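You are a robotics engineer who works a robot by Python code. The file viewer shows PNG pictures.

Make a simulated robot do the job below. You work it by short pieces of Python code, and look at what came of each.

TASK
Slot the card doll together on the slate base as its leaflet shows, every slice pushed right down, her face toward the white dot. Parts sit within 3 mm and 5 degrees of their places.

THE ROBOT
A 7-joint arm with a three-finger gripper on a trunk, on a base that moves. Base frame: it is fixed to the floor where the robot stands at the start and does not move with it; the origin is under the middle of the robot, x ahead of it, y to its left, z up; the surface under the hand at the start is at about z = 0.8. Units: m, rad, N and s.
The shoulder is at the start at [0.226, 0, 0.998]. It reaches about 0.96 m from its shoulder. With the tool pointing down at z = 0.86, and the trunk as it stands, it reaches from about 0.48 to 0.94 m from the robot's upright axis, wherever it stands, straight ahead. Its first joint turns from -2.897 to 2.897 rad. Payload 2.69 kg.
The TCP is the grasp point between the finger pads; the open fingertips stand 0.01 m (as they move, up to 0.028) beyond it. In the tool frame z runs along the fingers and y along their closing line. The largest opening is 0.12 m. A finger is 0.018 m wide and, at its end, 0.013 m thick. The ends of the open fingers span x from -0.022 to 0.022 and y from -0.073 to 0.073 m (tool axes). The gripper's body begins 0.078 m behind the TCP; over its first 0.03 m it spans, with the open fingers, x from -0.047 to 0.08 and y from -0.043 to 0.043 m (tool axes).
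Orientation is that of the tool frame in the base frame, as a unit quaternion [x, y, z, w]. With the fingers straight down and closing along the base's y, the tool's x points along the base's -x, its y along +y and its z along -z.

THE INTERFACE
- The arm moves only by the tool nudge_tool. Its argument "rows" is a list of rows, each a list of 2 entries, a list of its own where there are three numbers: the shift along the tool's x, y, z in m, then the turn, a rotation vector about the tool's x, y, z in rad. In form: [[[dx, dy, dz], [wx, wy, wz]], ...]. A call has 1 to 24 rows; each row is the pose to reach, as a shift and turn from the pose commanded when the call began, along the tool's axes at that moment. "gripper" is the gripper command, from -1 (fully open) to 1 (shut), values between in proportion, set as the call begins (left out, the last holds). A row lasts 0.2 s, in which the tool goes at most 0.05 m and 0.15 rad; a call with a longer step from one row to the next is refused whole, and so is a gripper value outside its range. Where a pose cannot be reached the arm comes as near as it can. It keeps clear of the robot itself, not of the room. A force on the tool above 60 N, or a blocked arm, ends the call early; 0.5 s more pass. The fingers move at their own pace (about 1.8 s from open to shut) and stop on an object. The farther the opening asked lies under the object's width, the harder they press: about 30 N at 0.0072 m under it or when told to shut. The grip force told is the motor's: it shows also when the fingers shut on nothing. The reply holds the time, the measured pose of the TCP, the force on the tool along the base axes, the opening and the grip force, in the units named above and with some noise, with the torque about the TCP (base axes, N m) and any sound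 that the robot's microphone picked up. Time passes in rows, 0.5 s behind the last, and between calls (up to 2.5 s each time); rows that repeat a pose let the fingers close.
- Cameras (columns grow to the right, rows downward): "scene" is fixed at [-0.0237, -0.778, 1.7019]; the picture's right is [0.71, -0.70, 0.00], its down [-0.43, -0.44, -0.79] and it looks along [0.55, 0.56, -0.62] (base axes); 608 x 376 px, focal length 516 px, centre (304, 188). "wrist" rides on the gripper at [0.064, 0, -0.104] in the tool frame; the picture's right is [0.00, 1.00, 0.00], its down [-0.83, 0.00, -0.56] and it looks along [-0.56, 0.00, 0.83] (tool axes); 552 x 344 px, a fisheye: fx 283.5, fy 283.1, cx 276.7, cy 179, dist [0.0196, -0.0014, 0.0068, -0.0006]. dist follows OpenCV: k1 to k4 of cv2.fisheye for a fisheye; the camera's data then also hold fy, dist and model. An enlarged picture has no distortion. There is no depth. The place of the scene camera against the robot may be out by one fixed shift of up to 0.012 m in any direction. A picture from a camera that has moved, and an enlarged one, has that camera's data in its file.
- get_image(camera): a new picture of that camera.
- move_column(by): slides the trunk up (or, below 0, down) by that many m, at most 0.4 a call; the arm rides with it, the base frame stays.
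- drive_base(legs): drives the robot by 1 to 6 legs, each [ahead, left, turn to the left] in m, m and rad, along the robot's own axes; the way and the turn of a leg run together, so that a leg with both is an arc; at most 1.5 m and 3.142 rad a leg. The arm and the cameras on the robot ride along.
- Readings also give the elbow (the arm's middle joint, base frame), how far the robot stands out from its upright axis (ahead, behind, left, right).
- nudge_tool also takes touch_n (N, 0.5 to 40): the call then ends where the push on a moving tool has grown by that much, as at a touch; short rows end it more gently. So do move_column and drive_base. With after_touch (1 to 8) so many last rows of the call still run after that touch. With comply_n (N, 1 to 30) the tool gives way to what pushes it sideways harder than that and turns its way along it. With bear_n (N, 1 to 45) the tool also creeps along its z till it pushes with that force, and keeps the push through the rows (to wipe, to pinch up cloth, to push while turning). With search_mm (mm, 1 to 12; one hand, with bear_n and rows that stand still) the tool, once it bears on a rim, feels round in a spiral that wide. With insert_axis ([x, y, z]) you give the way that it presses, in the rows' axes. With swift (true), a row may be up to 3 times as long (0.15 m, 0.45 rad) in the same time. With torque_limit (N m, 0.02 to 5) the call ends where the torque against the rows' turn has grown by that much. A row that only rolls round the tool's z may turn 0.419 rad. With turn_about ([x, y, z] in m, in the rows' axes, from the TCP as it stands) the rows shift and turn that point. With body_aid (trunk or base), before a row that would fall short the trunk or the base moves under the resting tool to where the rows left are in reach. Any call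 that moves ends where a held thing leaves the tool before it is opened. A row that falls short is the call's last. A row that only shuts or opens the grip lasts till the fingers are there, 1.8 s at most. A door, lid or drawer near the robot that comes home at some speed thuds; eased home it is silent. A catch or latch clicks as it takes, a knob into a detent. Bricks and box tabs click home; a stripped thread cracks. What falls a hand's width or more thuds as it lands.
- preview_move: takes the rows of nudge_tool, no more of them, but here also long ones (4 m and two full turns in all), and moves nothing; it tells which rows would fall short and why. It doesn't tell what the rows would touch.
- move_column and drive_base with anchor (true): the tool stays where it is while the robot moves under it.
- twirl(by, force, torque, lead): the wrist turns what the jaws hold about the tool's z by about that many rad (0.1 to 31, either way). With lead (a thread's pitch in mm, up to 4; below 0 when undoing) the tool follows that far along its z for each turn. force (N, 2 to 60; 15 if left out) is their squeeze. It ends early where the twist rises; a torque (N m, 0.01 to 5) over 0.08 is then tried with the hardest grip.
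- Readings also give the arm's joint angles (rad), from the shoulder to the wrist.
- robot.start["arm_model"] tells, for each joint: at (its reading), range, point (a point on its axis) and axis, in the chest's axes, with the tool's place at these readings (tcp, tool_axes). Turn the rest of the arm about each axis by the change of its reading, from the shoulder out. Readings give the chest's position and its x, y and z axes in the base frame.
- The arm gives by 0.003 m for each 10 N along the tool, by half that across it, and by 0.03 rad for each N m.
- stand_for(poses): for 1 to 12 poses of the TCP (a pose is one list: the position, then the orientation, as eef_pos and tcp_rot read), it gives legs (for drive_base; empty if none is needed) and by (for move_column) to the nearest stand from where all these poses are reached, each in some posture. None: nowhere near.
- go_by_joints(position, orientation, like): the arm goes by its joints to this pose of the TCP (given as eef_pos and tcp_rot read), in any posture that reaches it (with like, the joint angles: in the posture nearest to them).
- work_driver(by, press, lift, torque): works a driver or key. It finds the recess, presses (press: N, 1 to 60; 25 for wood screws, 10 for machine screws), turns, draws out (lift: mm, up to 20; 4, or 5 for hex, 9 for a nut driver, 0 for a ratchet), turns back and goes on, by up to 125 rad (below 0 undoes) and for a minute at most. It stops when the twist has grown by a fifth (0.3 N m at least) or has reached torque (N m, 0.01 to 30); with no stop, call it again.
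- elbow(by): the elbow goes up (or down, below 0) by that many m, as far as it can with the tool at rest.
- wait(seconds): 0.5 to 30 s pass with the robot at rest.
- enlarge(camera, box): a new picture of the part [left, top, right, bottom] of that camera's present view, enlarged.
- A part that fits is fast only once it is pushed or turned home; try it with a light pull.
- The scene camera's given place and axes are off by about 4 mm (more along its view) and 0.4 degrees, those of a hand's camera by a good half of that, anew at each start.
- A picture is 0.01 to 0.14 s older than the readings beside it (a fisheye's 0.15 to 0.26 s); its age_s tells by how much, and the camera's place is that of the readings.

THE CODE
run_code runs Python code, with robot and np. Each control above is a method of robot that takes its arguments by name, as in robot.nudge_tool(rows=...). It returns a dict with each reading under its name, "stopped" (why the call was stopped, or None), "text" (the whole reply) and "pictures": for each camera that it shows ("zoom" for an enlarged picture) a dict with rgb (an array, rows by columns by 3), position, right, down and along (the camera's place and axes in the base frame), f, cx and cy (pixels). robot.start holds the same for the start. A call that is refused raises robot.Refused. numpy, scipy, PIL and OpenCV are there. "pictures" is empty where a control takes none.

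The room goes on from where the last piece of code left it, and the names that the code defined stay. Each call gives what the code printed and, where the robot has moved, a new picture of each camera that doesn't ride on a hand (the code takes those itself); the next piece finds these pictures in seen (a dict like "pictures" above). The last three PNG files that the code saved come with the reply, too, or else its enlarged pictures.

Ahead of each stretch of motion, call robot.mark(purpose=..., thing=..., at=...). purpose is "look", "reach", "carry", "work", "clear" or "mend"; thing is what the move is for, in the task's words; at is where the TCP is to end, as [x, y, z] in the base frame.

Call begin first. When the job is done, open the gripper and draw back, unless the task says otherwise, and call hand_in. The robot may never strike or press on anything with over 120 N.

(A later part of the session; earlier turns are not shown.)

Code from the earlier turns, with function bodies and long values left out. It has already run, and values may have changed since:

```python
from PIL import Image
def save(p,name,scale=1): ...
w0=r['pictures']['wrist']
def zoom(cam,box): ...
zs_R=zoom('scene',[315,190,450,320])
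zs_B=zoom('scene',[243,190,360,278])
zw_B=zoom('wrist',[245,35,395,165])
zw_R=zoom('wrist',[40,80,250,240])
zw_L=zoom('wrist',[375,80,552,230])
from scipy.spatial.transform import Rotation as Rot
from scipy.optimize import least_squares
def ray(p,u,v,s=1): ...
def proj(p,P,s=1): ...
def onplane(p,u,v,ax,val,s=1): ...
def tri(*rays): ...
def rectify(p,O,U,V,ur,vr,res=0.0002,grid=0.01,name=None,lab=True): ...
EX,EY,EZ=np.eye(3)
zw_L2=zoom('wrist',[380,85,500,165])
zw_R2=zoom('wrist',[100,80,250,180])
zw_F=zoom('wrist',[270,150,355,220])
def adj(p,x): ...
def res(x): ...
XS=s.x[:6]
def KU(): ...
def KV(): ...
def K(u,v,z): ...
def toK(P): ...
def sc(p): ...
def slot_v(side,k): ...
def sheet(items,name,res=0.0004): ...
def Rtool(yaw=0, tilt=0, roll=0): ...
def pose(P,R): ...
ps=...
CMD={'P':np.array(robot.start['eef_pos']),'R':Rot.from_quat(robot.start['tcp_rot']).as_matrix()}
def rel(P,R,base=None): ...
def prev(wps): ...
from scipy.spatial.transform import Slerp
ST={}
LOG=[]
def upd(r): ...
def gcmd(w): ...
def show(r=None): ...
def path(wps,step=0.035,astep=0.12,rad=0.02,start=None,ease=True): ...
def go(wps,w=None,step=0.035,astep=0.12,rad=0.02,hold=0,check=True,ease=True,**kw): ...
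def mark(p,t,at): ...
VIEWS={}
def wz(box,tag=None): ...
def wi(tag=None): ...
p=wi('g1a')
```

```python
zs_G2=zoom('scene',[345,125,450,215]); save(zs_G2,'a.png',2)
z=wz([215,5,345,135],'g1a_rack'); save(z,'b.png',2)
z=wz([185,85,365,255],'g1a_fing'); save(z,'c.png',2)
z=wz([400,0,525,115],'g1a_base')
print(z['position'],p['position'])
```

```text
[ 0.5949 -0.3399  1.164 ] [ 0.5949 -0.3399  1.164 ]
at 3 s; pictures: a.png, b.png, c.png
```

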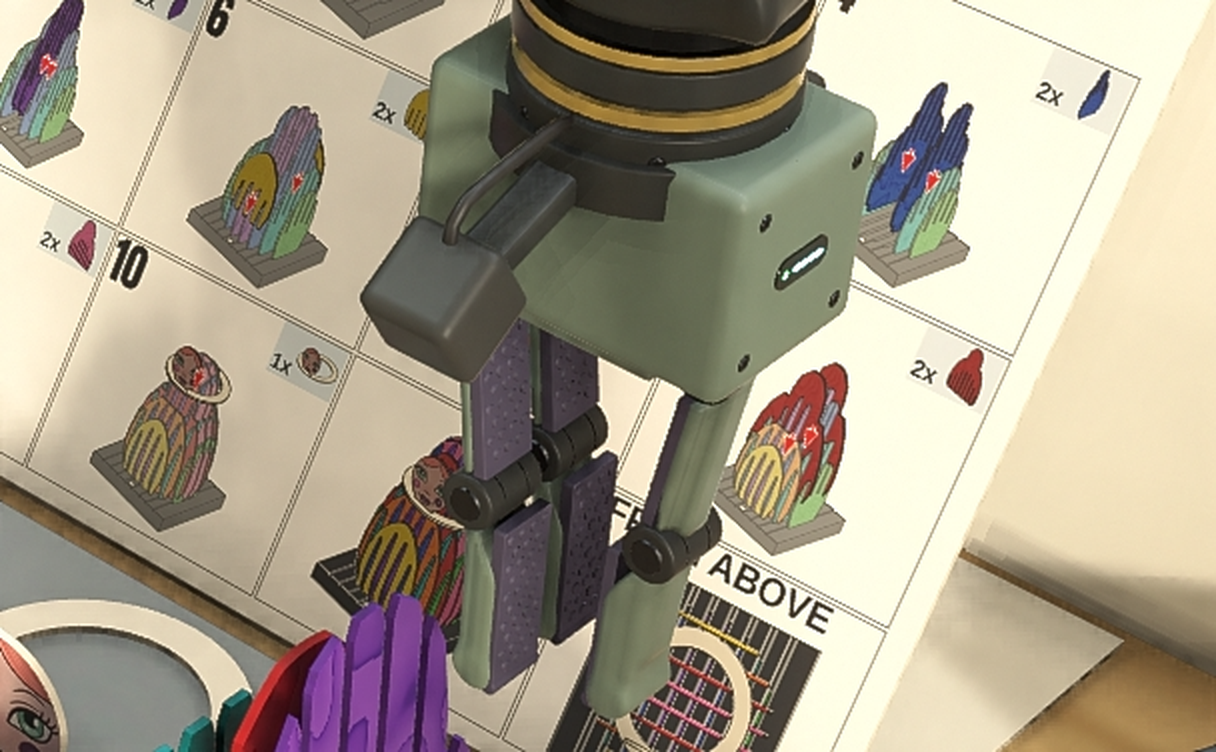

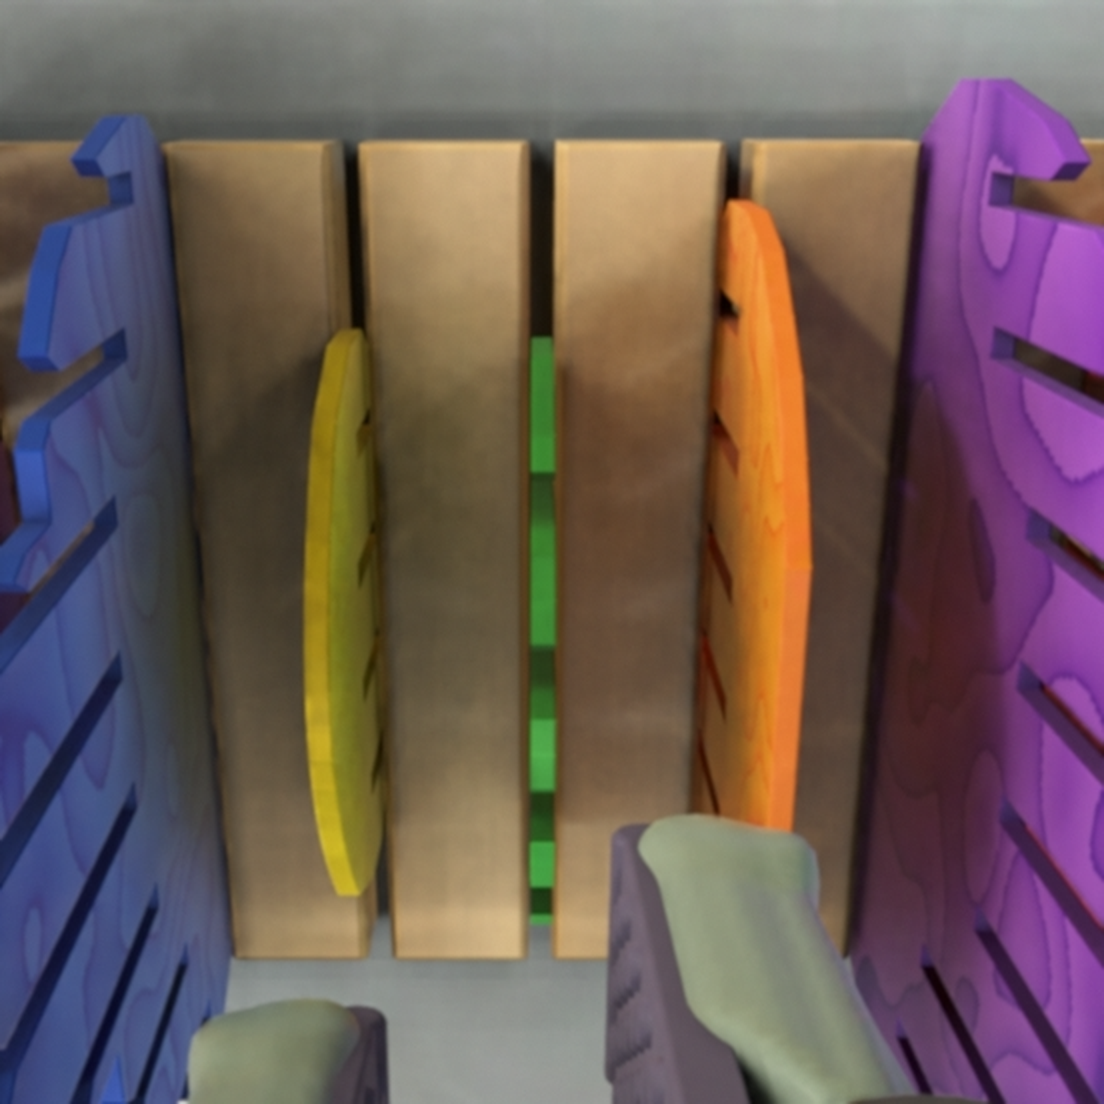

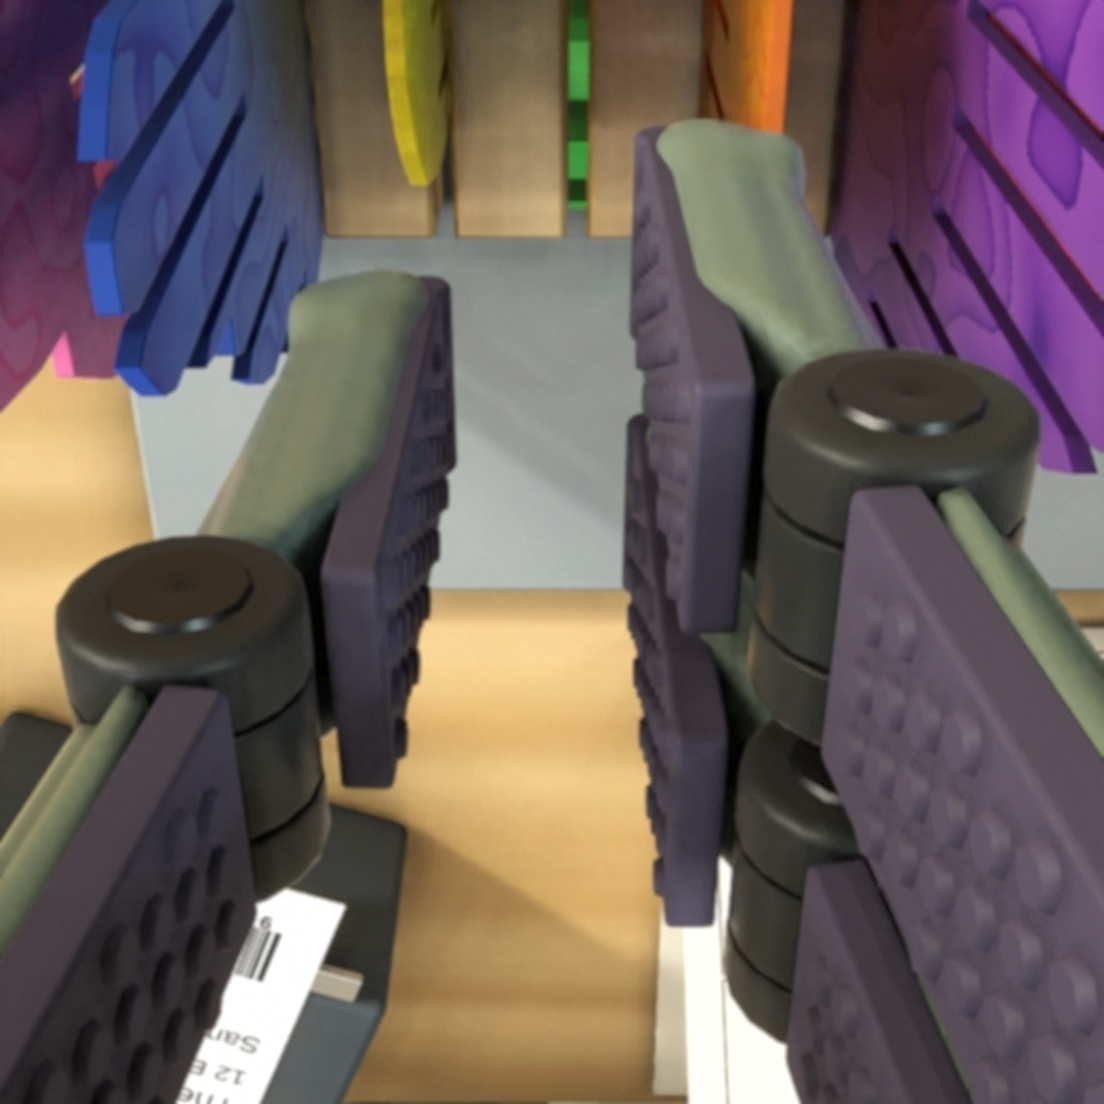

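```python
f=VIEWS['g1a_fing']; rk=VIEWS['g1a_rack']
def toT(P): return (ST['R'].T@(P-ST['P'])*1000).round(1)
for n,a,b in [('tip',(637,130),(490,693)),('kn2',(908,392),(468,502)),('kn1',(180,586),(645,555)),('padtop',(700,385),(503,540))]:
    X,e=tri(ray(f,*a,2),ray(sc(zs_G2),*b,2)); print(n,toT(X),e)
def onT(p,u,v,ax,val,s=2):
    o,d=ray(p,u,v,s); o=ST['R'].T@(o-ST['P']); d=ST['R'].T@d; return ((o+d*(val-o[ax])/d[ax])*1000).round(1)
print('near dbl pad',onT(f,637,130,0,0.022),onT(f,700,385,0,0.022),'outer',onT(f,803,160,0,0.021))
print('single pad',onT(f,447,283,0,0.009),onT(f,375,570,0,0.009),'outer',onT(f,291,310,0,0.008))
print('far dbl',onT(f,628,420,0,-0.004))
print('kn',onT(f,770,420,0,0.022),onT(f,1038,430,0,0.022),onT(f,57,610,0,0.009),onT(f,305,610,0,0.009))
for n,uv in [('bodyBot',(718,402)),('bodyTop',(738,200)),('bodyTopFar',(435,60))]:
    print(n,[onT(sc(zs_G2),*uv,0,x) for x in (0.025,0.03,0.035)])
# green top
for n,a,b in [('green top front',(542,720),(632,303)),('orange top front',(798,570),(543,281))]:
    X,e=tri(ray(rk,*a,2),ray(sc(zs_R),*b,2)); print(n,(toK(X)*1000).round(1),e)
for uv in [(360,143),(529,143),(556,143),(724,143),(395,958),(526,958),(555,958)]:
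    print((toK(onplane(rk,*uv,2,0.833,2))*1000).round(1))
```

```text
tip [24.2  5.4 26.1] [0.0003, 0.0003]
kn2 [ 25.9  17.4 -25.5] [0.0009, 0.0009]
kn1 [ 12.  -23.  -23.8] [0.0008, 0.0008]
padtop [ 23.2   7.6 -18.2] [0.0002, 0.0002]
near dbl pad [22.   5.9 33.9] [ 22.    7.9 -15.4] outer [21.  19.6 29.4]
single pad [  9.  -10.5  31.8] [  9.  -12.2 -15.7] outer [  8.  -23.9  28. ]
far dbl [-4.   5.8 31. ]
kn [ 22.   11.7 -19.9] [ 22.   26.8 -21. ] [  9.  -31.3 -20.5] [  9.  -16.1 -20.4]
bodyBot [array([ 25. , -43.7, -85.1]), array([ 30. , -46.6, -89.2]), array([ 35. , -49.5, -93.4])]
bodyTop [array([  25. ,  -41. , -135.9]), array([  30. ,  -43.9, -139.6]), array([  35. ,  -46.8, -143.3])]
bodyTopFar [array([  25. ,   38.6, -135.5]), array([  30. ,   35.1, -139.2]), array([  35. ,   31.6, -142.9])]
green top front [  44.1 -236.9  928.7] [0.0009, 0.0009]
orange top front [  26.5 -209.1  933.5] [0.0007, 0.0007]
[ -11.1 -261.9  833. ]
[ -11.3 -238.1  833. ]
[ -11.3 -234.3  833. ]
[ -11.4 -210.7  833. ]
[ 108.3 -260.5  833. ]
[ 108.1 -237.6  833. ]
[ 108.1 -232.6  833. ]
at 3 s; pictures: none, as the robot has not moved
```

```python
mark('reach','green slice',K(0.0515,-0.2347,0.930))
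go([(K(0.0515,-0.2347,1.0),Rtool()),(K(0.0515,-0.2347,0.930),Rtool())],step=0.022)
p=wi('g1b'); print(ST['R'].T@(p['position']-ST['P']),ST['R'].T@p['right'],ST['R'].T@p['along'])
z=wz([195,0,365,170],'g1b_rack'); save(z,'a.png',2)
z=zoom('scene',[350,200,430,290]); save(z,'b.png',2)
```

```text
t 4.4 K [  51.9 -235.6  931.5] F [0.5, 0.2, -0.5] T [0.0, -0.02, -0.01] w 0.0156 gf 0.1 stop None
    ["joints allow a turn about the tool's z of: [1.222, -4.712]"]
   err mm [ 0.4 -0.9  1.5] rot mrad [0.  0.  3.7] rows 7 q [-0.126, 1.84, 1.422, 1.496, 1.307, 1.731, 1.714] elbow [0.5746, 0.0097, 1.1007]
[ 0.0627  0.0003 -0.103 ] [0.0028 1.     0.004 ] [-0.5545 -0.0018  0.8322]
at 4 s; pictures: scene, a.png, b.png
```

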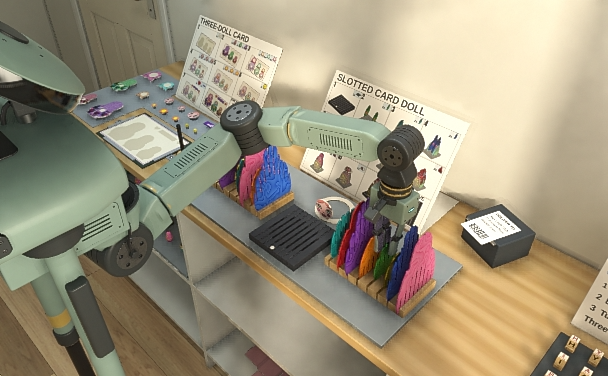

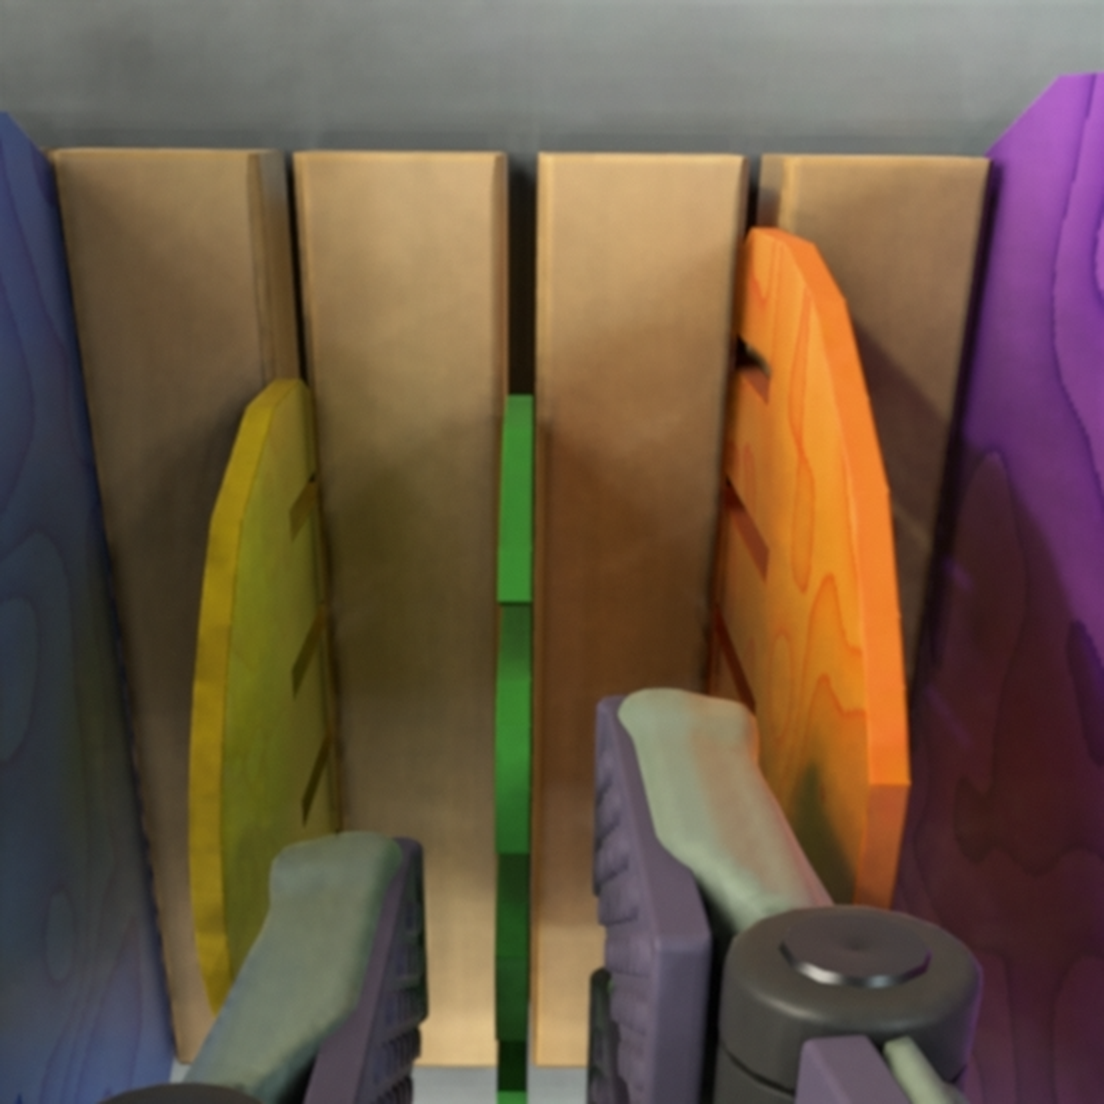

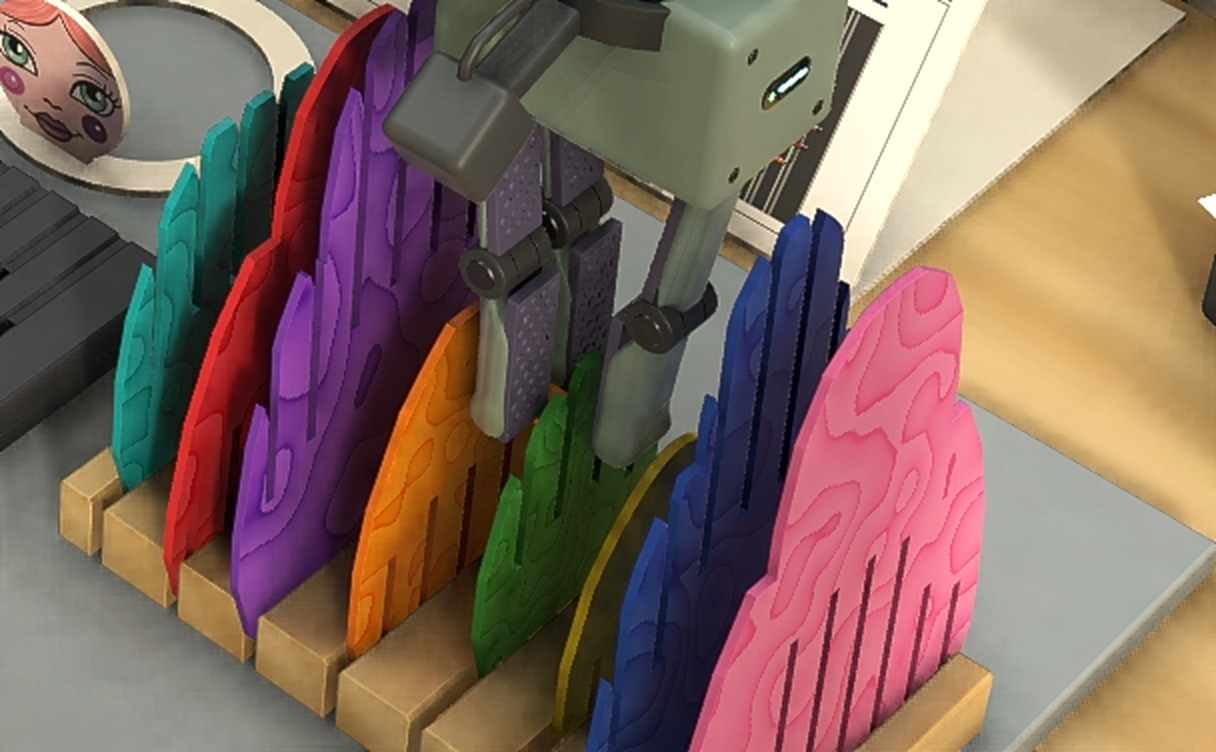

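```python
def grip(w,n=1):
    r=robot.nudge_tool(rows=[[[0,0,0],[0,0,0]]]*n,gripper=gcmd(w)); upd(r); show(r); return r
grip(0)
z=wz([195,0,365,170],'g1c_rack'); save(z,'a.png',2)
print(ST['R'].T@(z['position']-ST['P']),ST['R'].T@z['right'],ST['R'].T@z['along'], z['position']-VIEWS['g1b']['position'])
```

```text
t 5.3 K [  52.  -235.5  931.4] F [-1.1, -0.4, 0.1] T [0.02, 0.01, 0.01] w 0.0028 gf 26.8 stop None
    ['mean force: [0.14, -0.01, -0.03]', "joints allow a turn about the tool's z of: [1.222, -4.712]"]
[ 0.0638  0.002  -0.1032] [0.0021 1.     0.0022] [-0.5556 -0.0006  0.8314] [-0.0008  0.0023  0.0002]
at 5 s; pictures: scene, a.png
```

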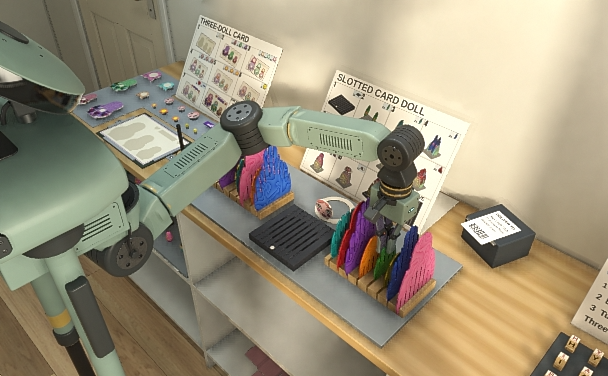

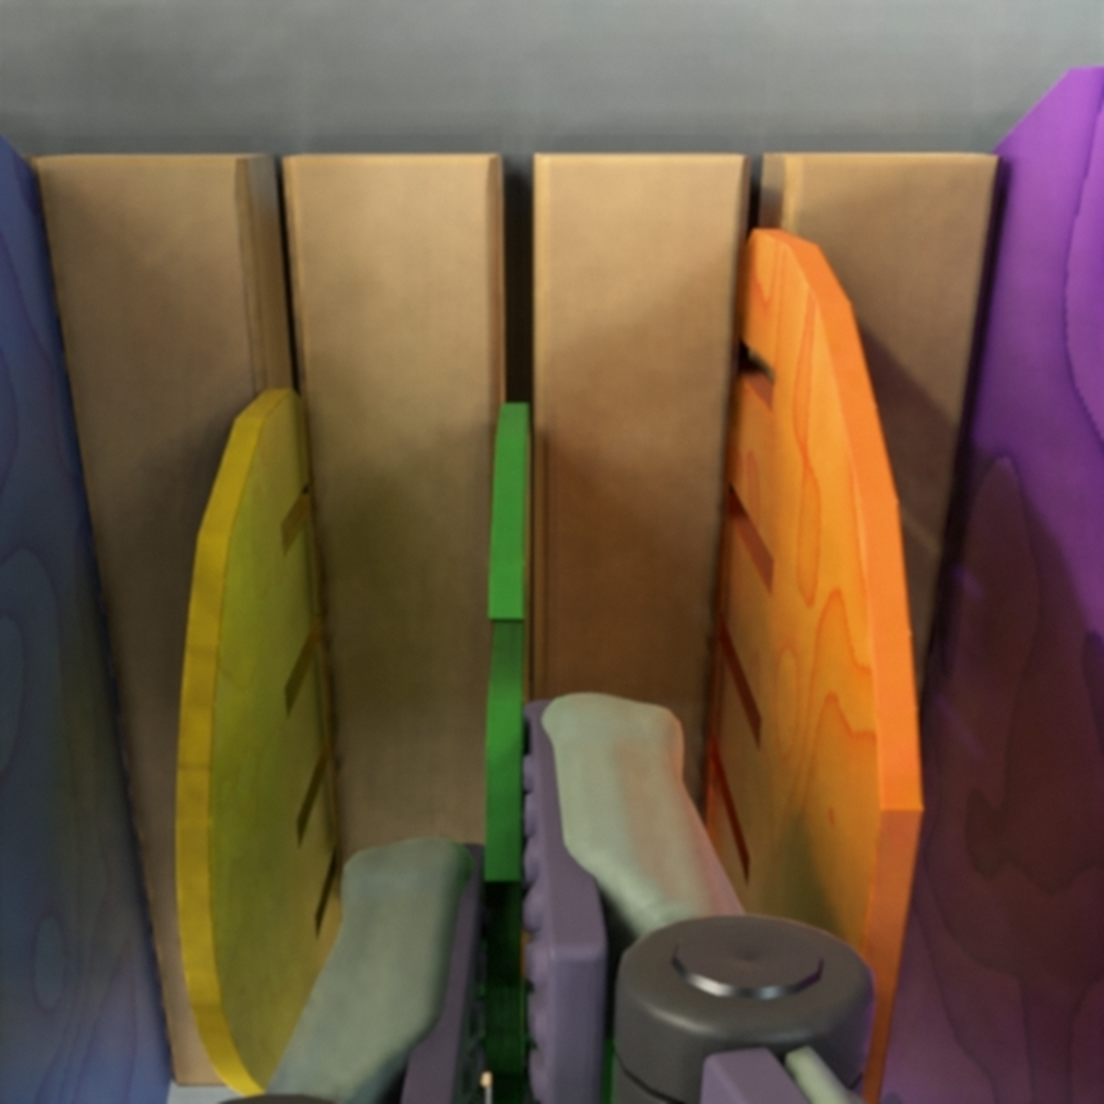

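```python
a,_,_=rectify(VIEWS['g1a'],K(0,0,0.833),KV(),KU(),(-0.30,-0.19),(-0.025,0.12),res=0.0003,name='t1.jpg')
b,_,_=rectify(VIEWS['g1a_rack'],K(0,0,0.833),KV(),KU(),(-0.30,-0.19),(-0.025,0.12),res=0.0003,name='t2.jpg')
z=wz([195,0,365,170],'g1d_rack'); print(z['position']-VIEWS['g1c_rack']['position'],z['age_s'],np.abs(z['rgb'].astype(int)-VIEWS['g1c_rack']['rgb']).mean())
c,_,_=rectify(z,K(0,0,0.833),KV(),KU(),(-0.30,-0.19),(-0.025,0.12),res=0.0003,name='t3.jpg')
save(np.hstack([np.array(Image.open('t%d.jpg'%i)) for i in (1,2,3)]),'a.png')
```

```text
[0. 0. 0.] 0.236 5.622509057971015
at 5 s; pictures: a.png
```

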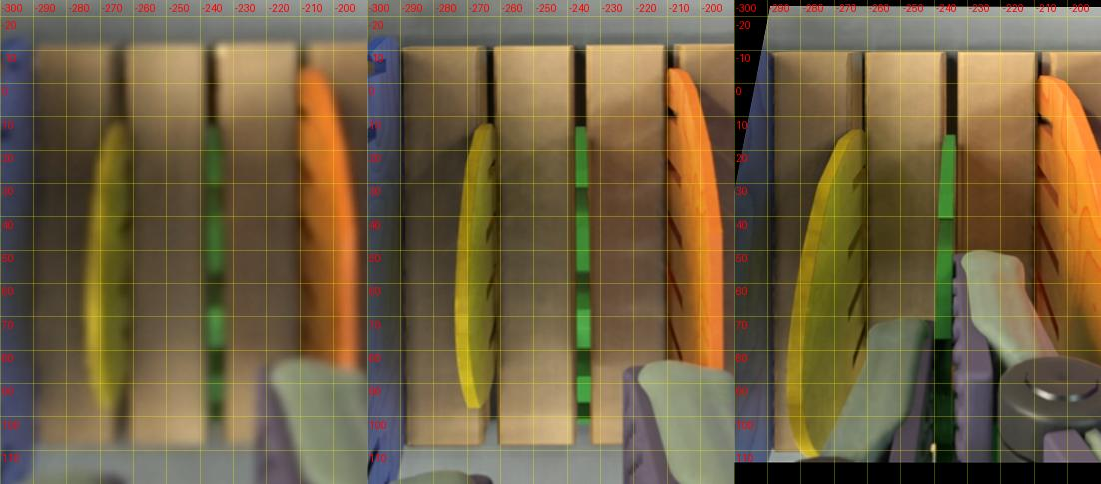

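```python
mark('carry','green slice',K(0.002,-0.0545,0.96))
go([(K(0.052,-0.2355,0.968),Rtool(),0.008),(K(-0.085,-0.2355,0.968),Rtool(),0.03),(K(-0.085,-0.13,0.968),Rtool(),0.04),(K(-0.05,-0.0545,0.966),Rtool(),0.03),(K(0.002,-0.0545,0.960),Rtool())],step=0.028,hold=2)
z=wz([195,0,365,170],'g1e'); save(z,'a.png',2)
p=wi('g1e_full'); save(p,'b.png',2)
zs=zoom('scene',[255,185,345,265]); save(zs,'c.png',2)
```

```text
t 9.2 K [  1.6 -52.9 958.7] F [0.6, -0.7, 0.0] T [-0.01, 0.01, -0.03] w 0.0028 gf 26.9 stop None
    ['mean force: [0.25, 0.23, -0.53]', "joints allow a turn about the tool's z of: [1.222, -4.887]"]
   err mm [-0.4  1.6 -1.3] rot mrad [-2.  -0.   3.7] rows 18 q [-0.661, 1.852, 1.222, 1.965, 1.171, 1.766, 1.731] elbow [0.5151, 0.1859, 1.1093]
at 9 s; pictures: scene, a.png, b.png, c.png
```

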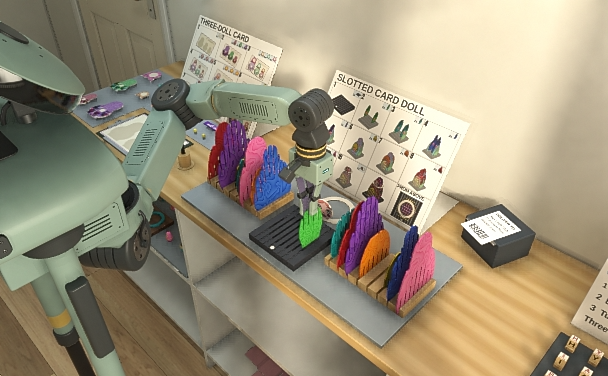

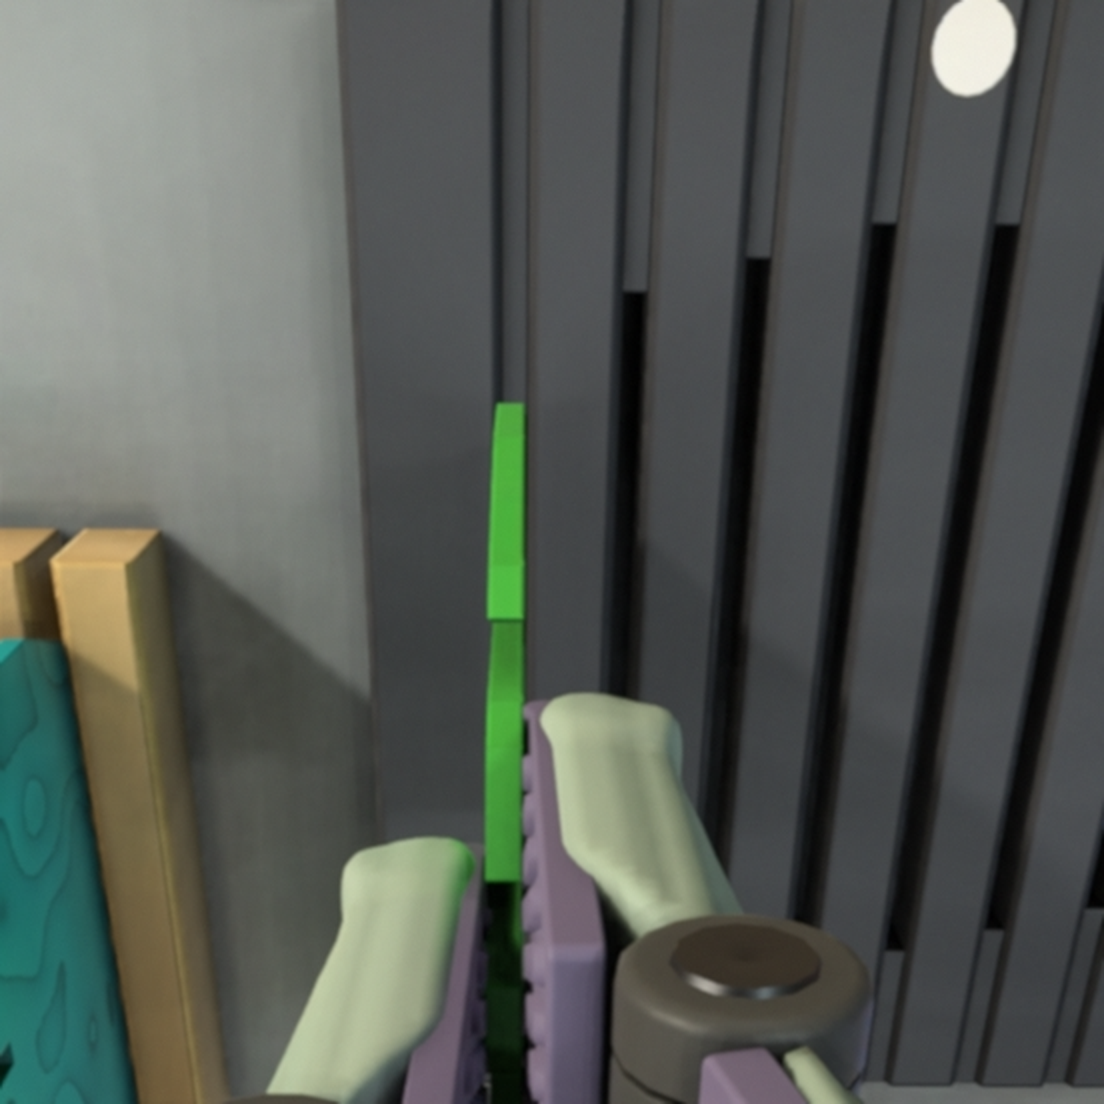

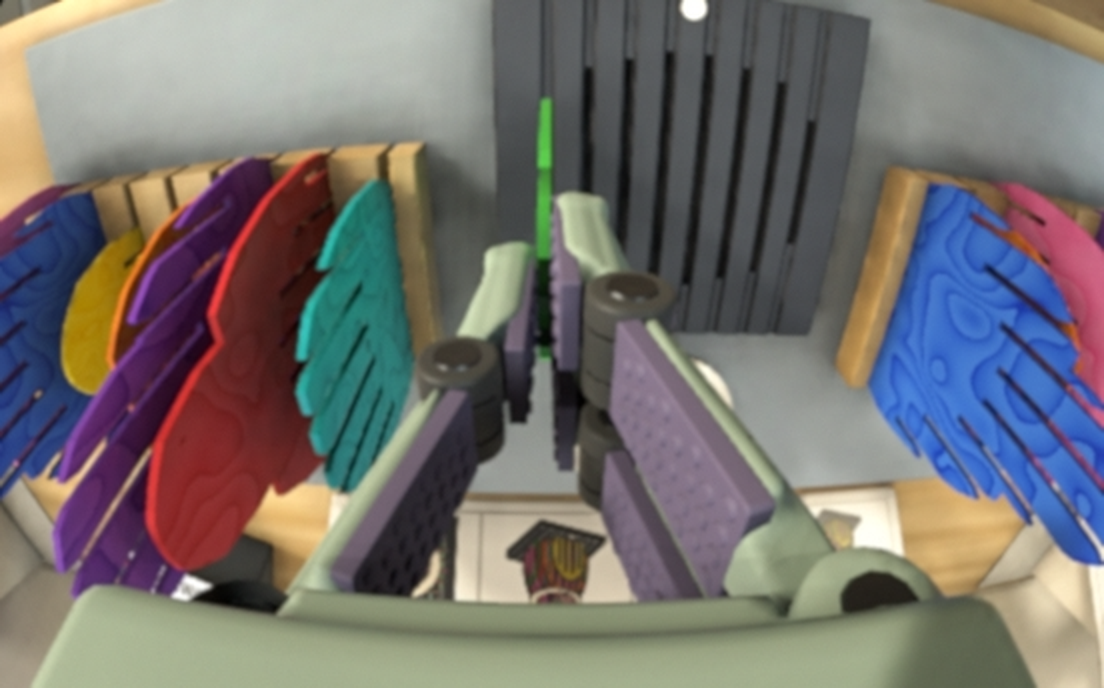

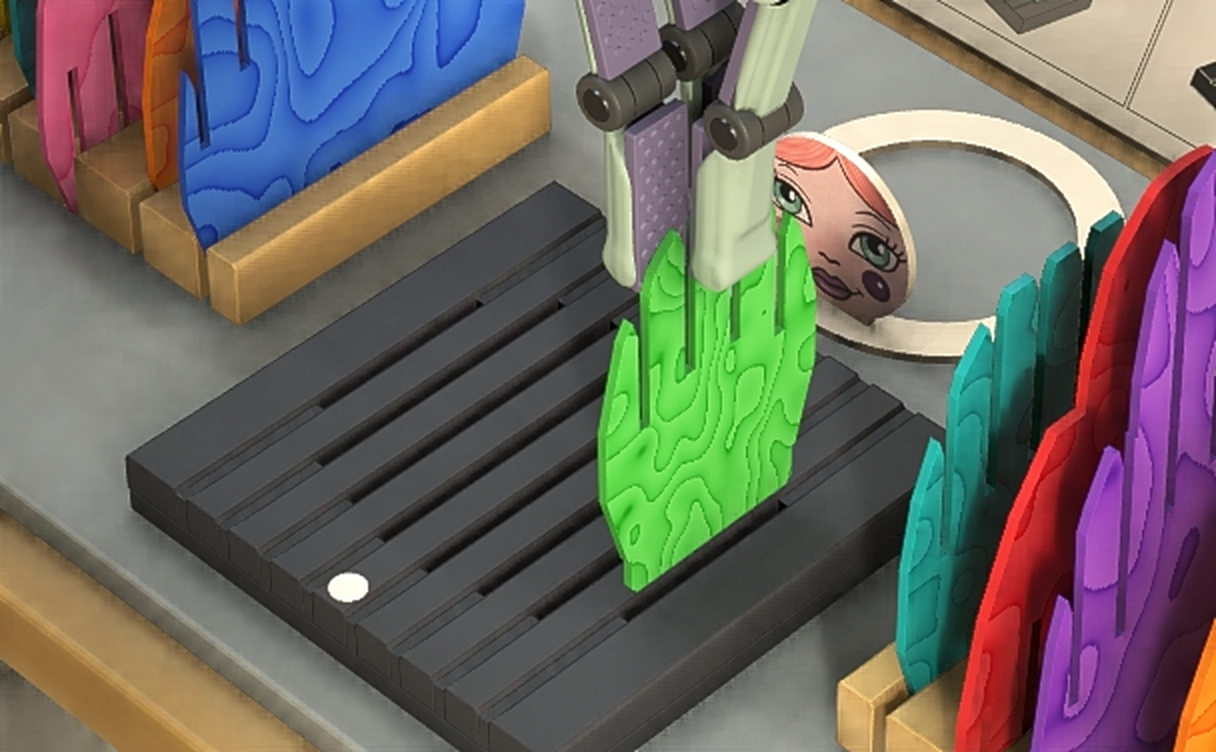

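```python
zs1=zoom('scene',[270,215,371,277]); VIEWS['g1e_s']=zs1
rectify(sc(zs1),K(0,-0.0575,0.831),KU(),EZ,(-0.05,0.05),(0.06,-0.015),res=0.0001,grid=0.005,name='a.png')
z=wz([240,0,440,175],'g1e_base'); 
rectify(z,K(0,0,0.829),KV(),KU(),(-0.085,0.085),(-0.085,0.085),res=0.00017,name='b.png')
print(ST['R'].T@(z['position']-ST['P']),ST['R'].T@z['right'],ST['R'].T@z['along'])
```

```text
[ 0.0633 -0.0022 -0.1033] [0.0031 1.     0.0013] [-0.5577  0.0006  0.8301]
at 9 s; pictures: a.png, b.png
```

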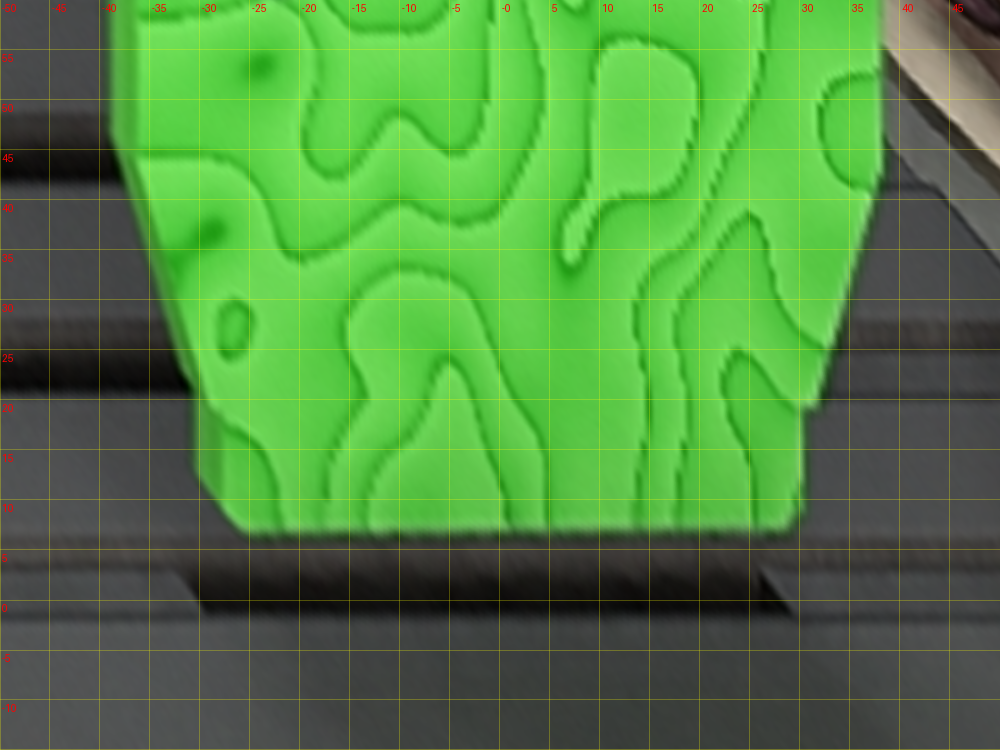

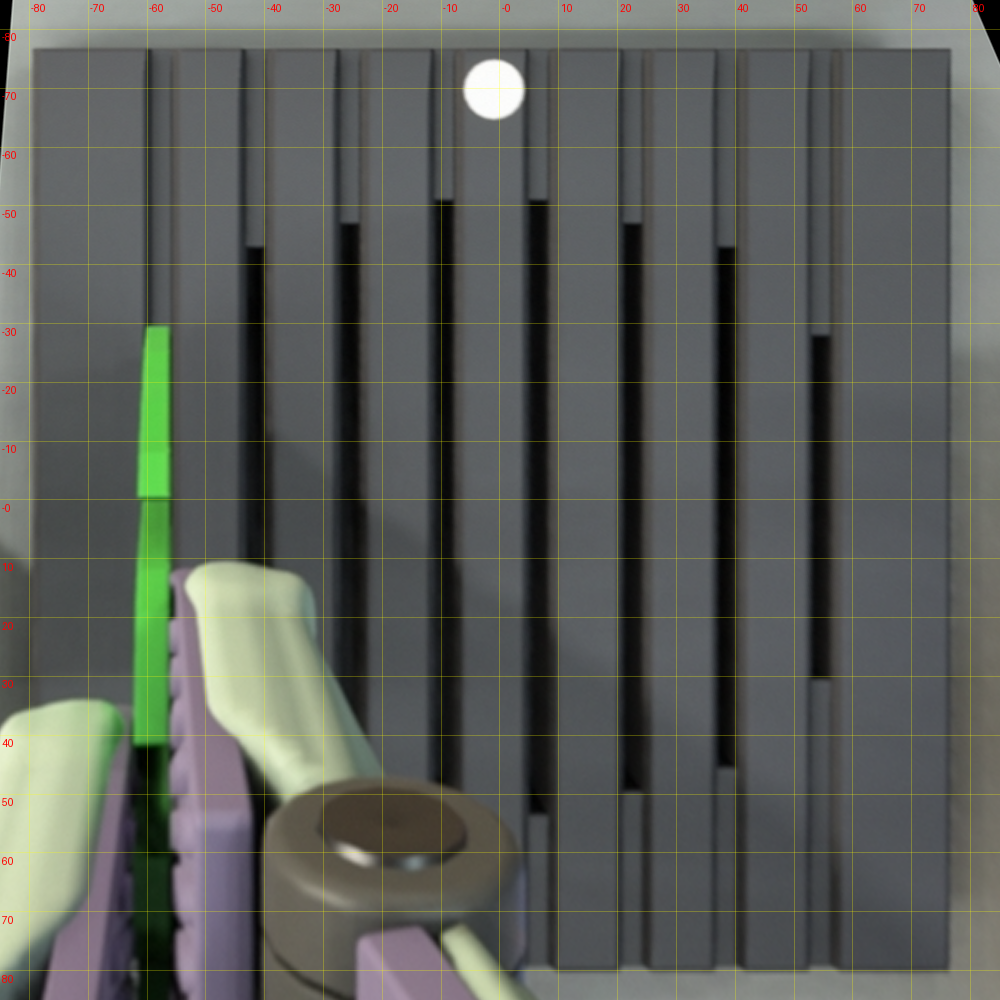

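```python
from scipy.ndimage import map_coordinates, gaussian_filter1d
Z0=0.831
SV=np.array([-56,-40,-24,-8,8,24,40,56])*1e-3
SL=np.array([58.5,88.4,96.4,104.4,104.4,96.4,88.4,58.5])*1e-3
z=VIEWS['g1e_base']
im,us,vs=rectify(z,K(0,0,0.8305),KV(),KU(),(-0.085,0.085),(-0.062,-0.054),res=0.0001)
import matplotlib; matplotlib.use('Agg'); import matplotlib.pyplot as plt
fig,ax=plt.subplots(2,1,figsize=(12,6))
ax[0].plot(us*1000,im.mean(0).mean(1)); 
im,us,vs=rectify(z,K(0,0,0.8305),KV(),KU(),(-0.085,0.085),(-0.02,-0.01),res=0.0001)
ax[0].plot(us*1000,im.mean(0).mean(1)); ax[0].set_xlim(-62,0); ax[0].set_ylim(0,130); ax[0].grid()
ax[1].plot(us*1000,im.mean(0).mean(1)); 
im,us,vs=rectify(z,K(0,0,0.8305),KV(),KU(),(-0.085,0.085),(-0.062,-0.054),res=0.0001)
ax[1].plot(us*1000,im.mean(0).mean(1)); ax[1].set_xlim(0,80); ax[1].set_ylim(0,130); ax[1].grid()
plt.tight_layout(); plt.savefig('a.png',dpi=90)
z=wz([270,0,362,92],'g1e_det'); save(z,'b.png',2)
```

```text
Traceback (most recent call last):
  File "code23", line 8, in <module>
    import matplotlib; matplotlib.use('Agg'); import matplotlib.pyplot as plt
    ^^^^^^^^^^^^^^^^^
ModuleNotFoundError: No module named 'matplotlib'
at 9 s; pictures: none, as the robot has not moved
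```

```python
z=wz([270,0,362,92],'g1e_det')
rectify(z,K(0,0,0.8305),KV(),KU(),(-0.064,0.004),(-0.08,-0.03),res=0.00006,grid=0.002,name='a.png')
im,us,vs=rectify(z,K(0,0,0.8305),KV(),KU(),(-0.046,-0.036),(-0.062,-0.054),res=0.0002); print(np.c_[us*1000,im.mean(0).mean(1)].round(1).T)
im,us,vs=rectify(z,K(0,0,0.8305),KV(),KU(),(-0.046,-0.036),(-0.035,-0.030),res=0.0002); print(im.mean(0).mean(1).round(1))
```

```text
[[-46.  -45.8 -45.6 -45.4 -45.2 -45.  -44.8 -44.6 -44.4 -44.2 -44.  -43.8 -43.6 -43.4 -43.2 -43.  -42.8 -42.6 -42.4 -42.2 -42.  -41.8 -41.6 -41.4
  -41.2 -41.  -40.8 -40.6 -40.4 -40.2 -40.  -39.8 -39.6 -39.4 -39.2 -39.  -38.8 -38.6 -38.4 -38.2 -38.  -37.8 -37.6 -37.4 -37.2 -37.  -36.8 -36.6
  -36.4 -36.2 -36. ]
 [129.2 129.5 129.4 129.6 129.9 125.5 110.3  91.1  78.6  70.   63.   59.1  53.8  58.3  75.6  87.9  95.6 100.9 104.2 108.  112.6 116.3 118.6 119.4
  119.3 118.7 117.7 117.6 115.5  94.1  75.5  92.5 104.5 108.5 110.4 110.1 115.5 120.4 123.6 128.4 129.5 129.2 129.4 129.6 129.6 129.8 129.6 129.6
  129.5 129.6 129.4]]
[119.1 119.1 119.3 119.  119.  115.1 101.4  84.   73.6  68.8  64.3  61.3  57.4  47.3  30.6  21.2  19.5  17.3  14.   10.3   7.2   5.3   3.9   3.7
   3.6   4.    4.8  12.5  24.2  36.8  59.8  82.7  94.7 100.  100.4  98.8 102.6 107.  110.4 114.2 115.  115.4 116.  116.2 116.3 116.3 116.  116.1
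 116.2 116.  116.1]
at 9 s; pictures: a.png
```

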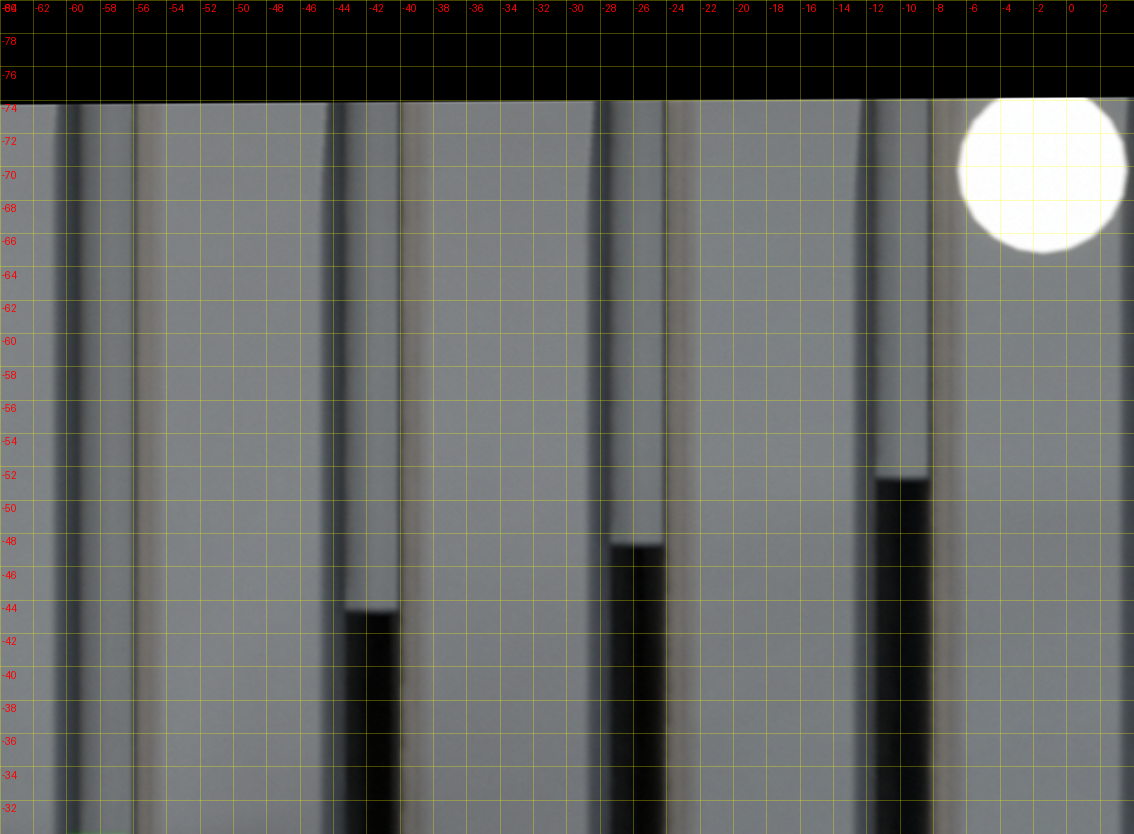

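```python
HB=0.078; DOTU=-0.071
def base_edges():
    E=[]  # (A,B,n toward bright side,kind)
    for v,l in zip(SV,SL):
        for u in np.arange(-0.072,0.072,0.008):
            if u<-0.064 and abs(v-0.008)<1e-6: continue
            E.append((K(u,v-0.0031,Z0),K(u+0.007,v-0.0031,Z0),-KV(),'ch'))
        for s_ in(-1,1): E.append((K(s_*l/2,v-0.0007,Z0-0.0015),K(s_*l/2,v+0.0007,Z0-0.0015),s_*KU(),'end'))
    for t in np.arange(-0.074,0.070,0.008):
        for s_ in(-1,1): E.append((K(t,s_*HB,Z0),K(t+0.007,s_*HB,Z0),s_*KV(),'side'))
    for v in list((SV[1:]+SV[:-1])/2)+[-0.072,-0.064,0.064,0.072]:
        for s_ in(-1,1): E.append((K(s_*HB,v-0.0035,Z0),K(s_*HB,v+0.0035,Z0),s_*KU(),'fb'))
    for a in np.arange(0,2*np.pi,np.pi/6):
        E.append((K(DOTU+0.005*np.cos(a-0.15),0.005*np.sin(a-0.15),Z0+0.0006),K(DOTU+0.005*np.cos(a+0.15),0.005*np.sin(a+0.15),Z0+0.0006),-(np.cos(a)*KU()+np.sin(a)*KV()),'dot'))
    return E
def meas_edges(p,E,srch,gmin=1.0,satmax=38):
    g=p['rgb'].astype(np.float32); H,W=g.shape[:2]; gray=g.mean(2); sat=g.max(2)-g.min(2); out=[]
    for A,B,n,kind in E:
        M=(A+B)/2
        if kind in('side','fb') and (p['position']-M)@n>0: continue
        q=proj(p,[A,B,M+n*0.001]); 
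        if (M-p['position'])@p['along']<0.02: continue
        t=q[1]-q[0]; t/=np.linalg.norm(t); nn=np.array([-t[1],t[0]]); m=(q[0]+q[1])/2
        pm=(q[2]-m)@nn
        if pm<0: nn=-nn; pm=-pm
        S=max(3.0,srch*1000*pm); d=np.arange(-S-2,S+2.01,0.25)
        pts=np.linspace(q[0],q[1],9)[:,None,:]+d[None,:,None]*nn
        if pts[...,0].min()<1 or pts[...,1].min()<1 or pts[...,0].max()>W-1 or pts[...,1].max()>H-1: continue
        co=[pts[...,1]-0.5,pts[...,0]-0.5]
        I=map_coordinates(gray,co,order=1)
        if map_coordinates(sat,co,order=1).max()>satmax or I.max()<5: continue
        gr=gaussian_filter1d(I.mean(0),3,order=1,mode='nearest')*4
        gr2=gr.copy(); gr2[:8]=0; gr2[-8:]=0
        pk=[i for i in range(8,len(gr)-8) if gr[i]>=gr[i-1] and gr[i]>gr[i+1] and gr[i]>max(gmin,0.35*gr2.max())]
        if not pk: continue
        i=(max(pk) if kind=='ch' else max(pk,key=lambda j:gr[j]))
        off=d[i]+0.25*0.5*(gr[i-1]-gr[i+1])/(gr[i-1]-2*gr[i]+gr[i+1])
        out.append((M,m+off*nn,nn,pm,kind))
    return out
def fit_cam(ps,E=None,prior=(0.002,0.004),srchs=(0.003,0.0012,0.0007),kinds=None,verbose=True,x0=None):
    E=E or base_edges()
    if kinds: E=[e for e in E if e[3] in kinds]
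    x=np.zeros(6) if x0 is None else x0
    for srch in srchs:
        ms=[meas_edges(adj(p,x),E,srch) for p in ps]
        data=[(p,np.array([m[0] for m in mm]),np.array([m[1] for m in mm]),np.array([m[2] for m in mm]),np.array([m[3] for m in mm])) for p,mm in zip(ps,ms) if mm]
        def f(x): return np.concatenate([((proj(adj(p,x),M)-Q)*N).sum(1)/pm/0.15 for p,M,Q,N,pm in data]+[x[:3]/prior[0],x[3:]/prior[1]])
        s=least_squares(f,x,loss='cauchy',x_scale=1e-3); x=s.x
    r=s.fun[:-6]*0.15; kk=np.array([m[4] for mm in ms for m in mm])
    if verbose: print('fit',(x*1000).round(2),{k:(int((kk==k).sum()),round(float(np.median(r[kk==k])),2),round(float(np.median(abs(r[kk==k]))),2)) for k in set(kk)})
    return x
x0=fit_cam([zw_B]); x1=fit_cam([VIEWS['g1e_base'],VIEWS['g1e_det'],VIEWS['g1e']])
xs=fit_cam([sc(zs_B)],kinds=('end','side','fb','dot'),prior=(0.003,0.002),srchs=(0.0015,0.001))
for p,x in((zw_B,x0),(VIEWS['g1e_base'],x1)):
    q=adj(p,x); print((p['tR'].T@(q['position']-p['tP'])*1000).round(2),p['tR'].T@q['right'],p['tR'].T@q['along'])
```

```text
fit [ 0.56 -1.04 -0.74  2.68  0.06  1.22] {np.str_('side'): (34, 0.3, 0.33), np.str_('fb'): (11, -0.1, 0.11), np.str_('dot'): (12, 0.11, 0.11), np.str_('ch'): (143, 0.02, 0.07), np.str_('end'): (16, 0.05, 0.05)}
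fit [-0.68  1.73  0.85 -1.22  1.89  1.01] {np.str_('side'): (44, 0.17, 0.38), np.str_('fb'): (20, -0.01, 0.03), np.str_('dot'): (30, 0.06, 0.06), np.str_('ch'): (254, 0.01, 0.09), np.str_('end'): (22, -0.04, 0.05)}
fit [ 2.76 -1.94 -2.89  2.91  0.87  1.47] {np.str_('dot'): (12, 0.21, 0.23), np.str_('end'): (16, -0.01, 0.05), np.str_('side'): (18, 0.02, 0.07), np.str_('fb'): (9, 0.02, 0.02)}
[  62.94   -2.43 -104.57] [0.0044 1.     0.    ] [-0.5548  0.0024  0.8319]
[  63.99   -0.43 -104.15] [0.0041 1.     0.0025] [-0.5561  0.0002  0.8312]
at 9 s; pictures: none, as the robot has not moved
```

```python
XS2=xs
def sc2(p): return adj(adj(p,XS),XS2)
zs2=zoom('scene',[265,190,366,262])
rectify(sc2(zs2),K(0,-0.0575,Z0),KU(),EZ,(-0.05,0.05),(0.125,-0.005),res=0.000125,grid=0.005,name='a.png')
```

```text
at 9 s; pictures: a.png
```

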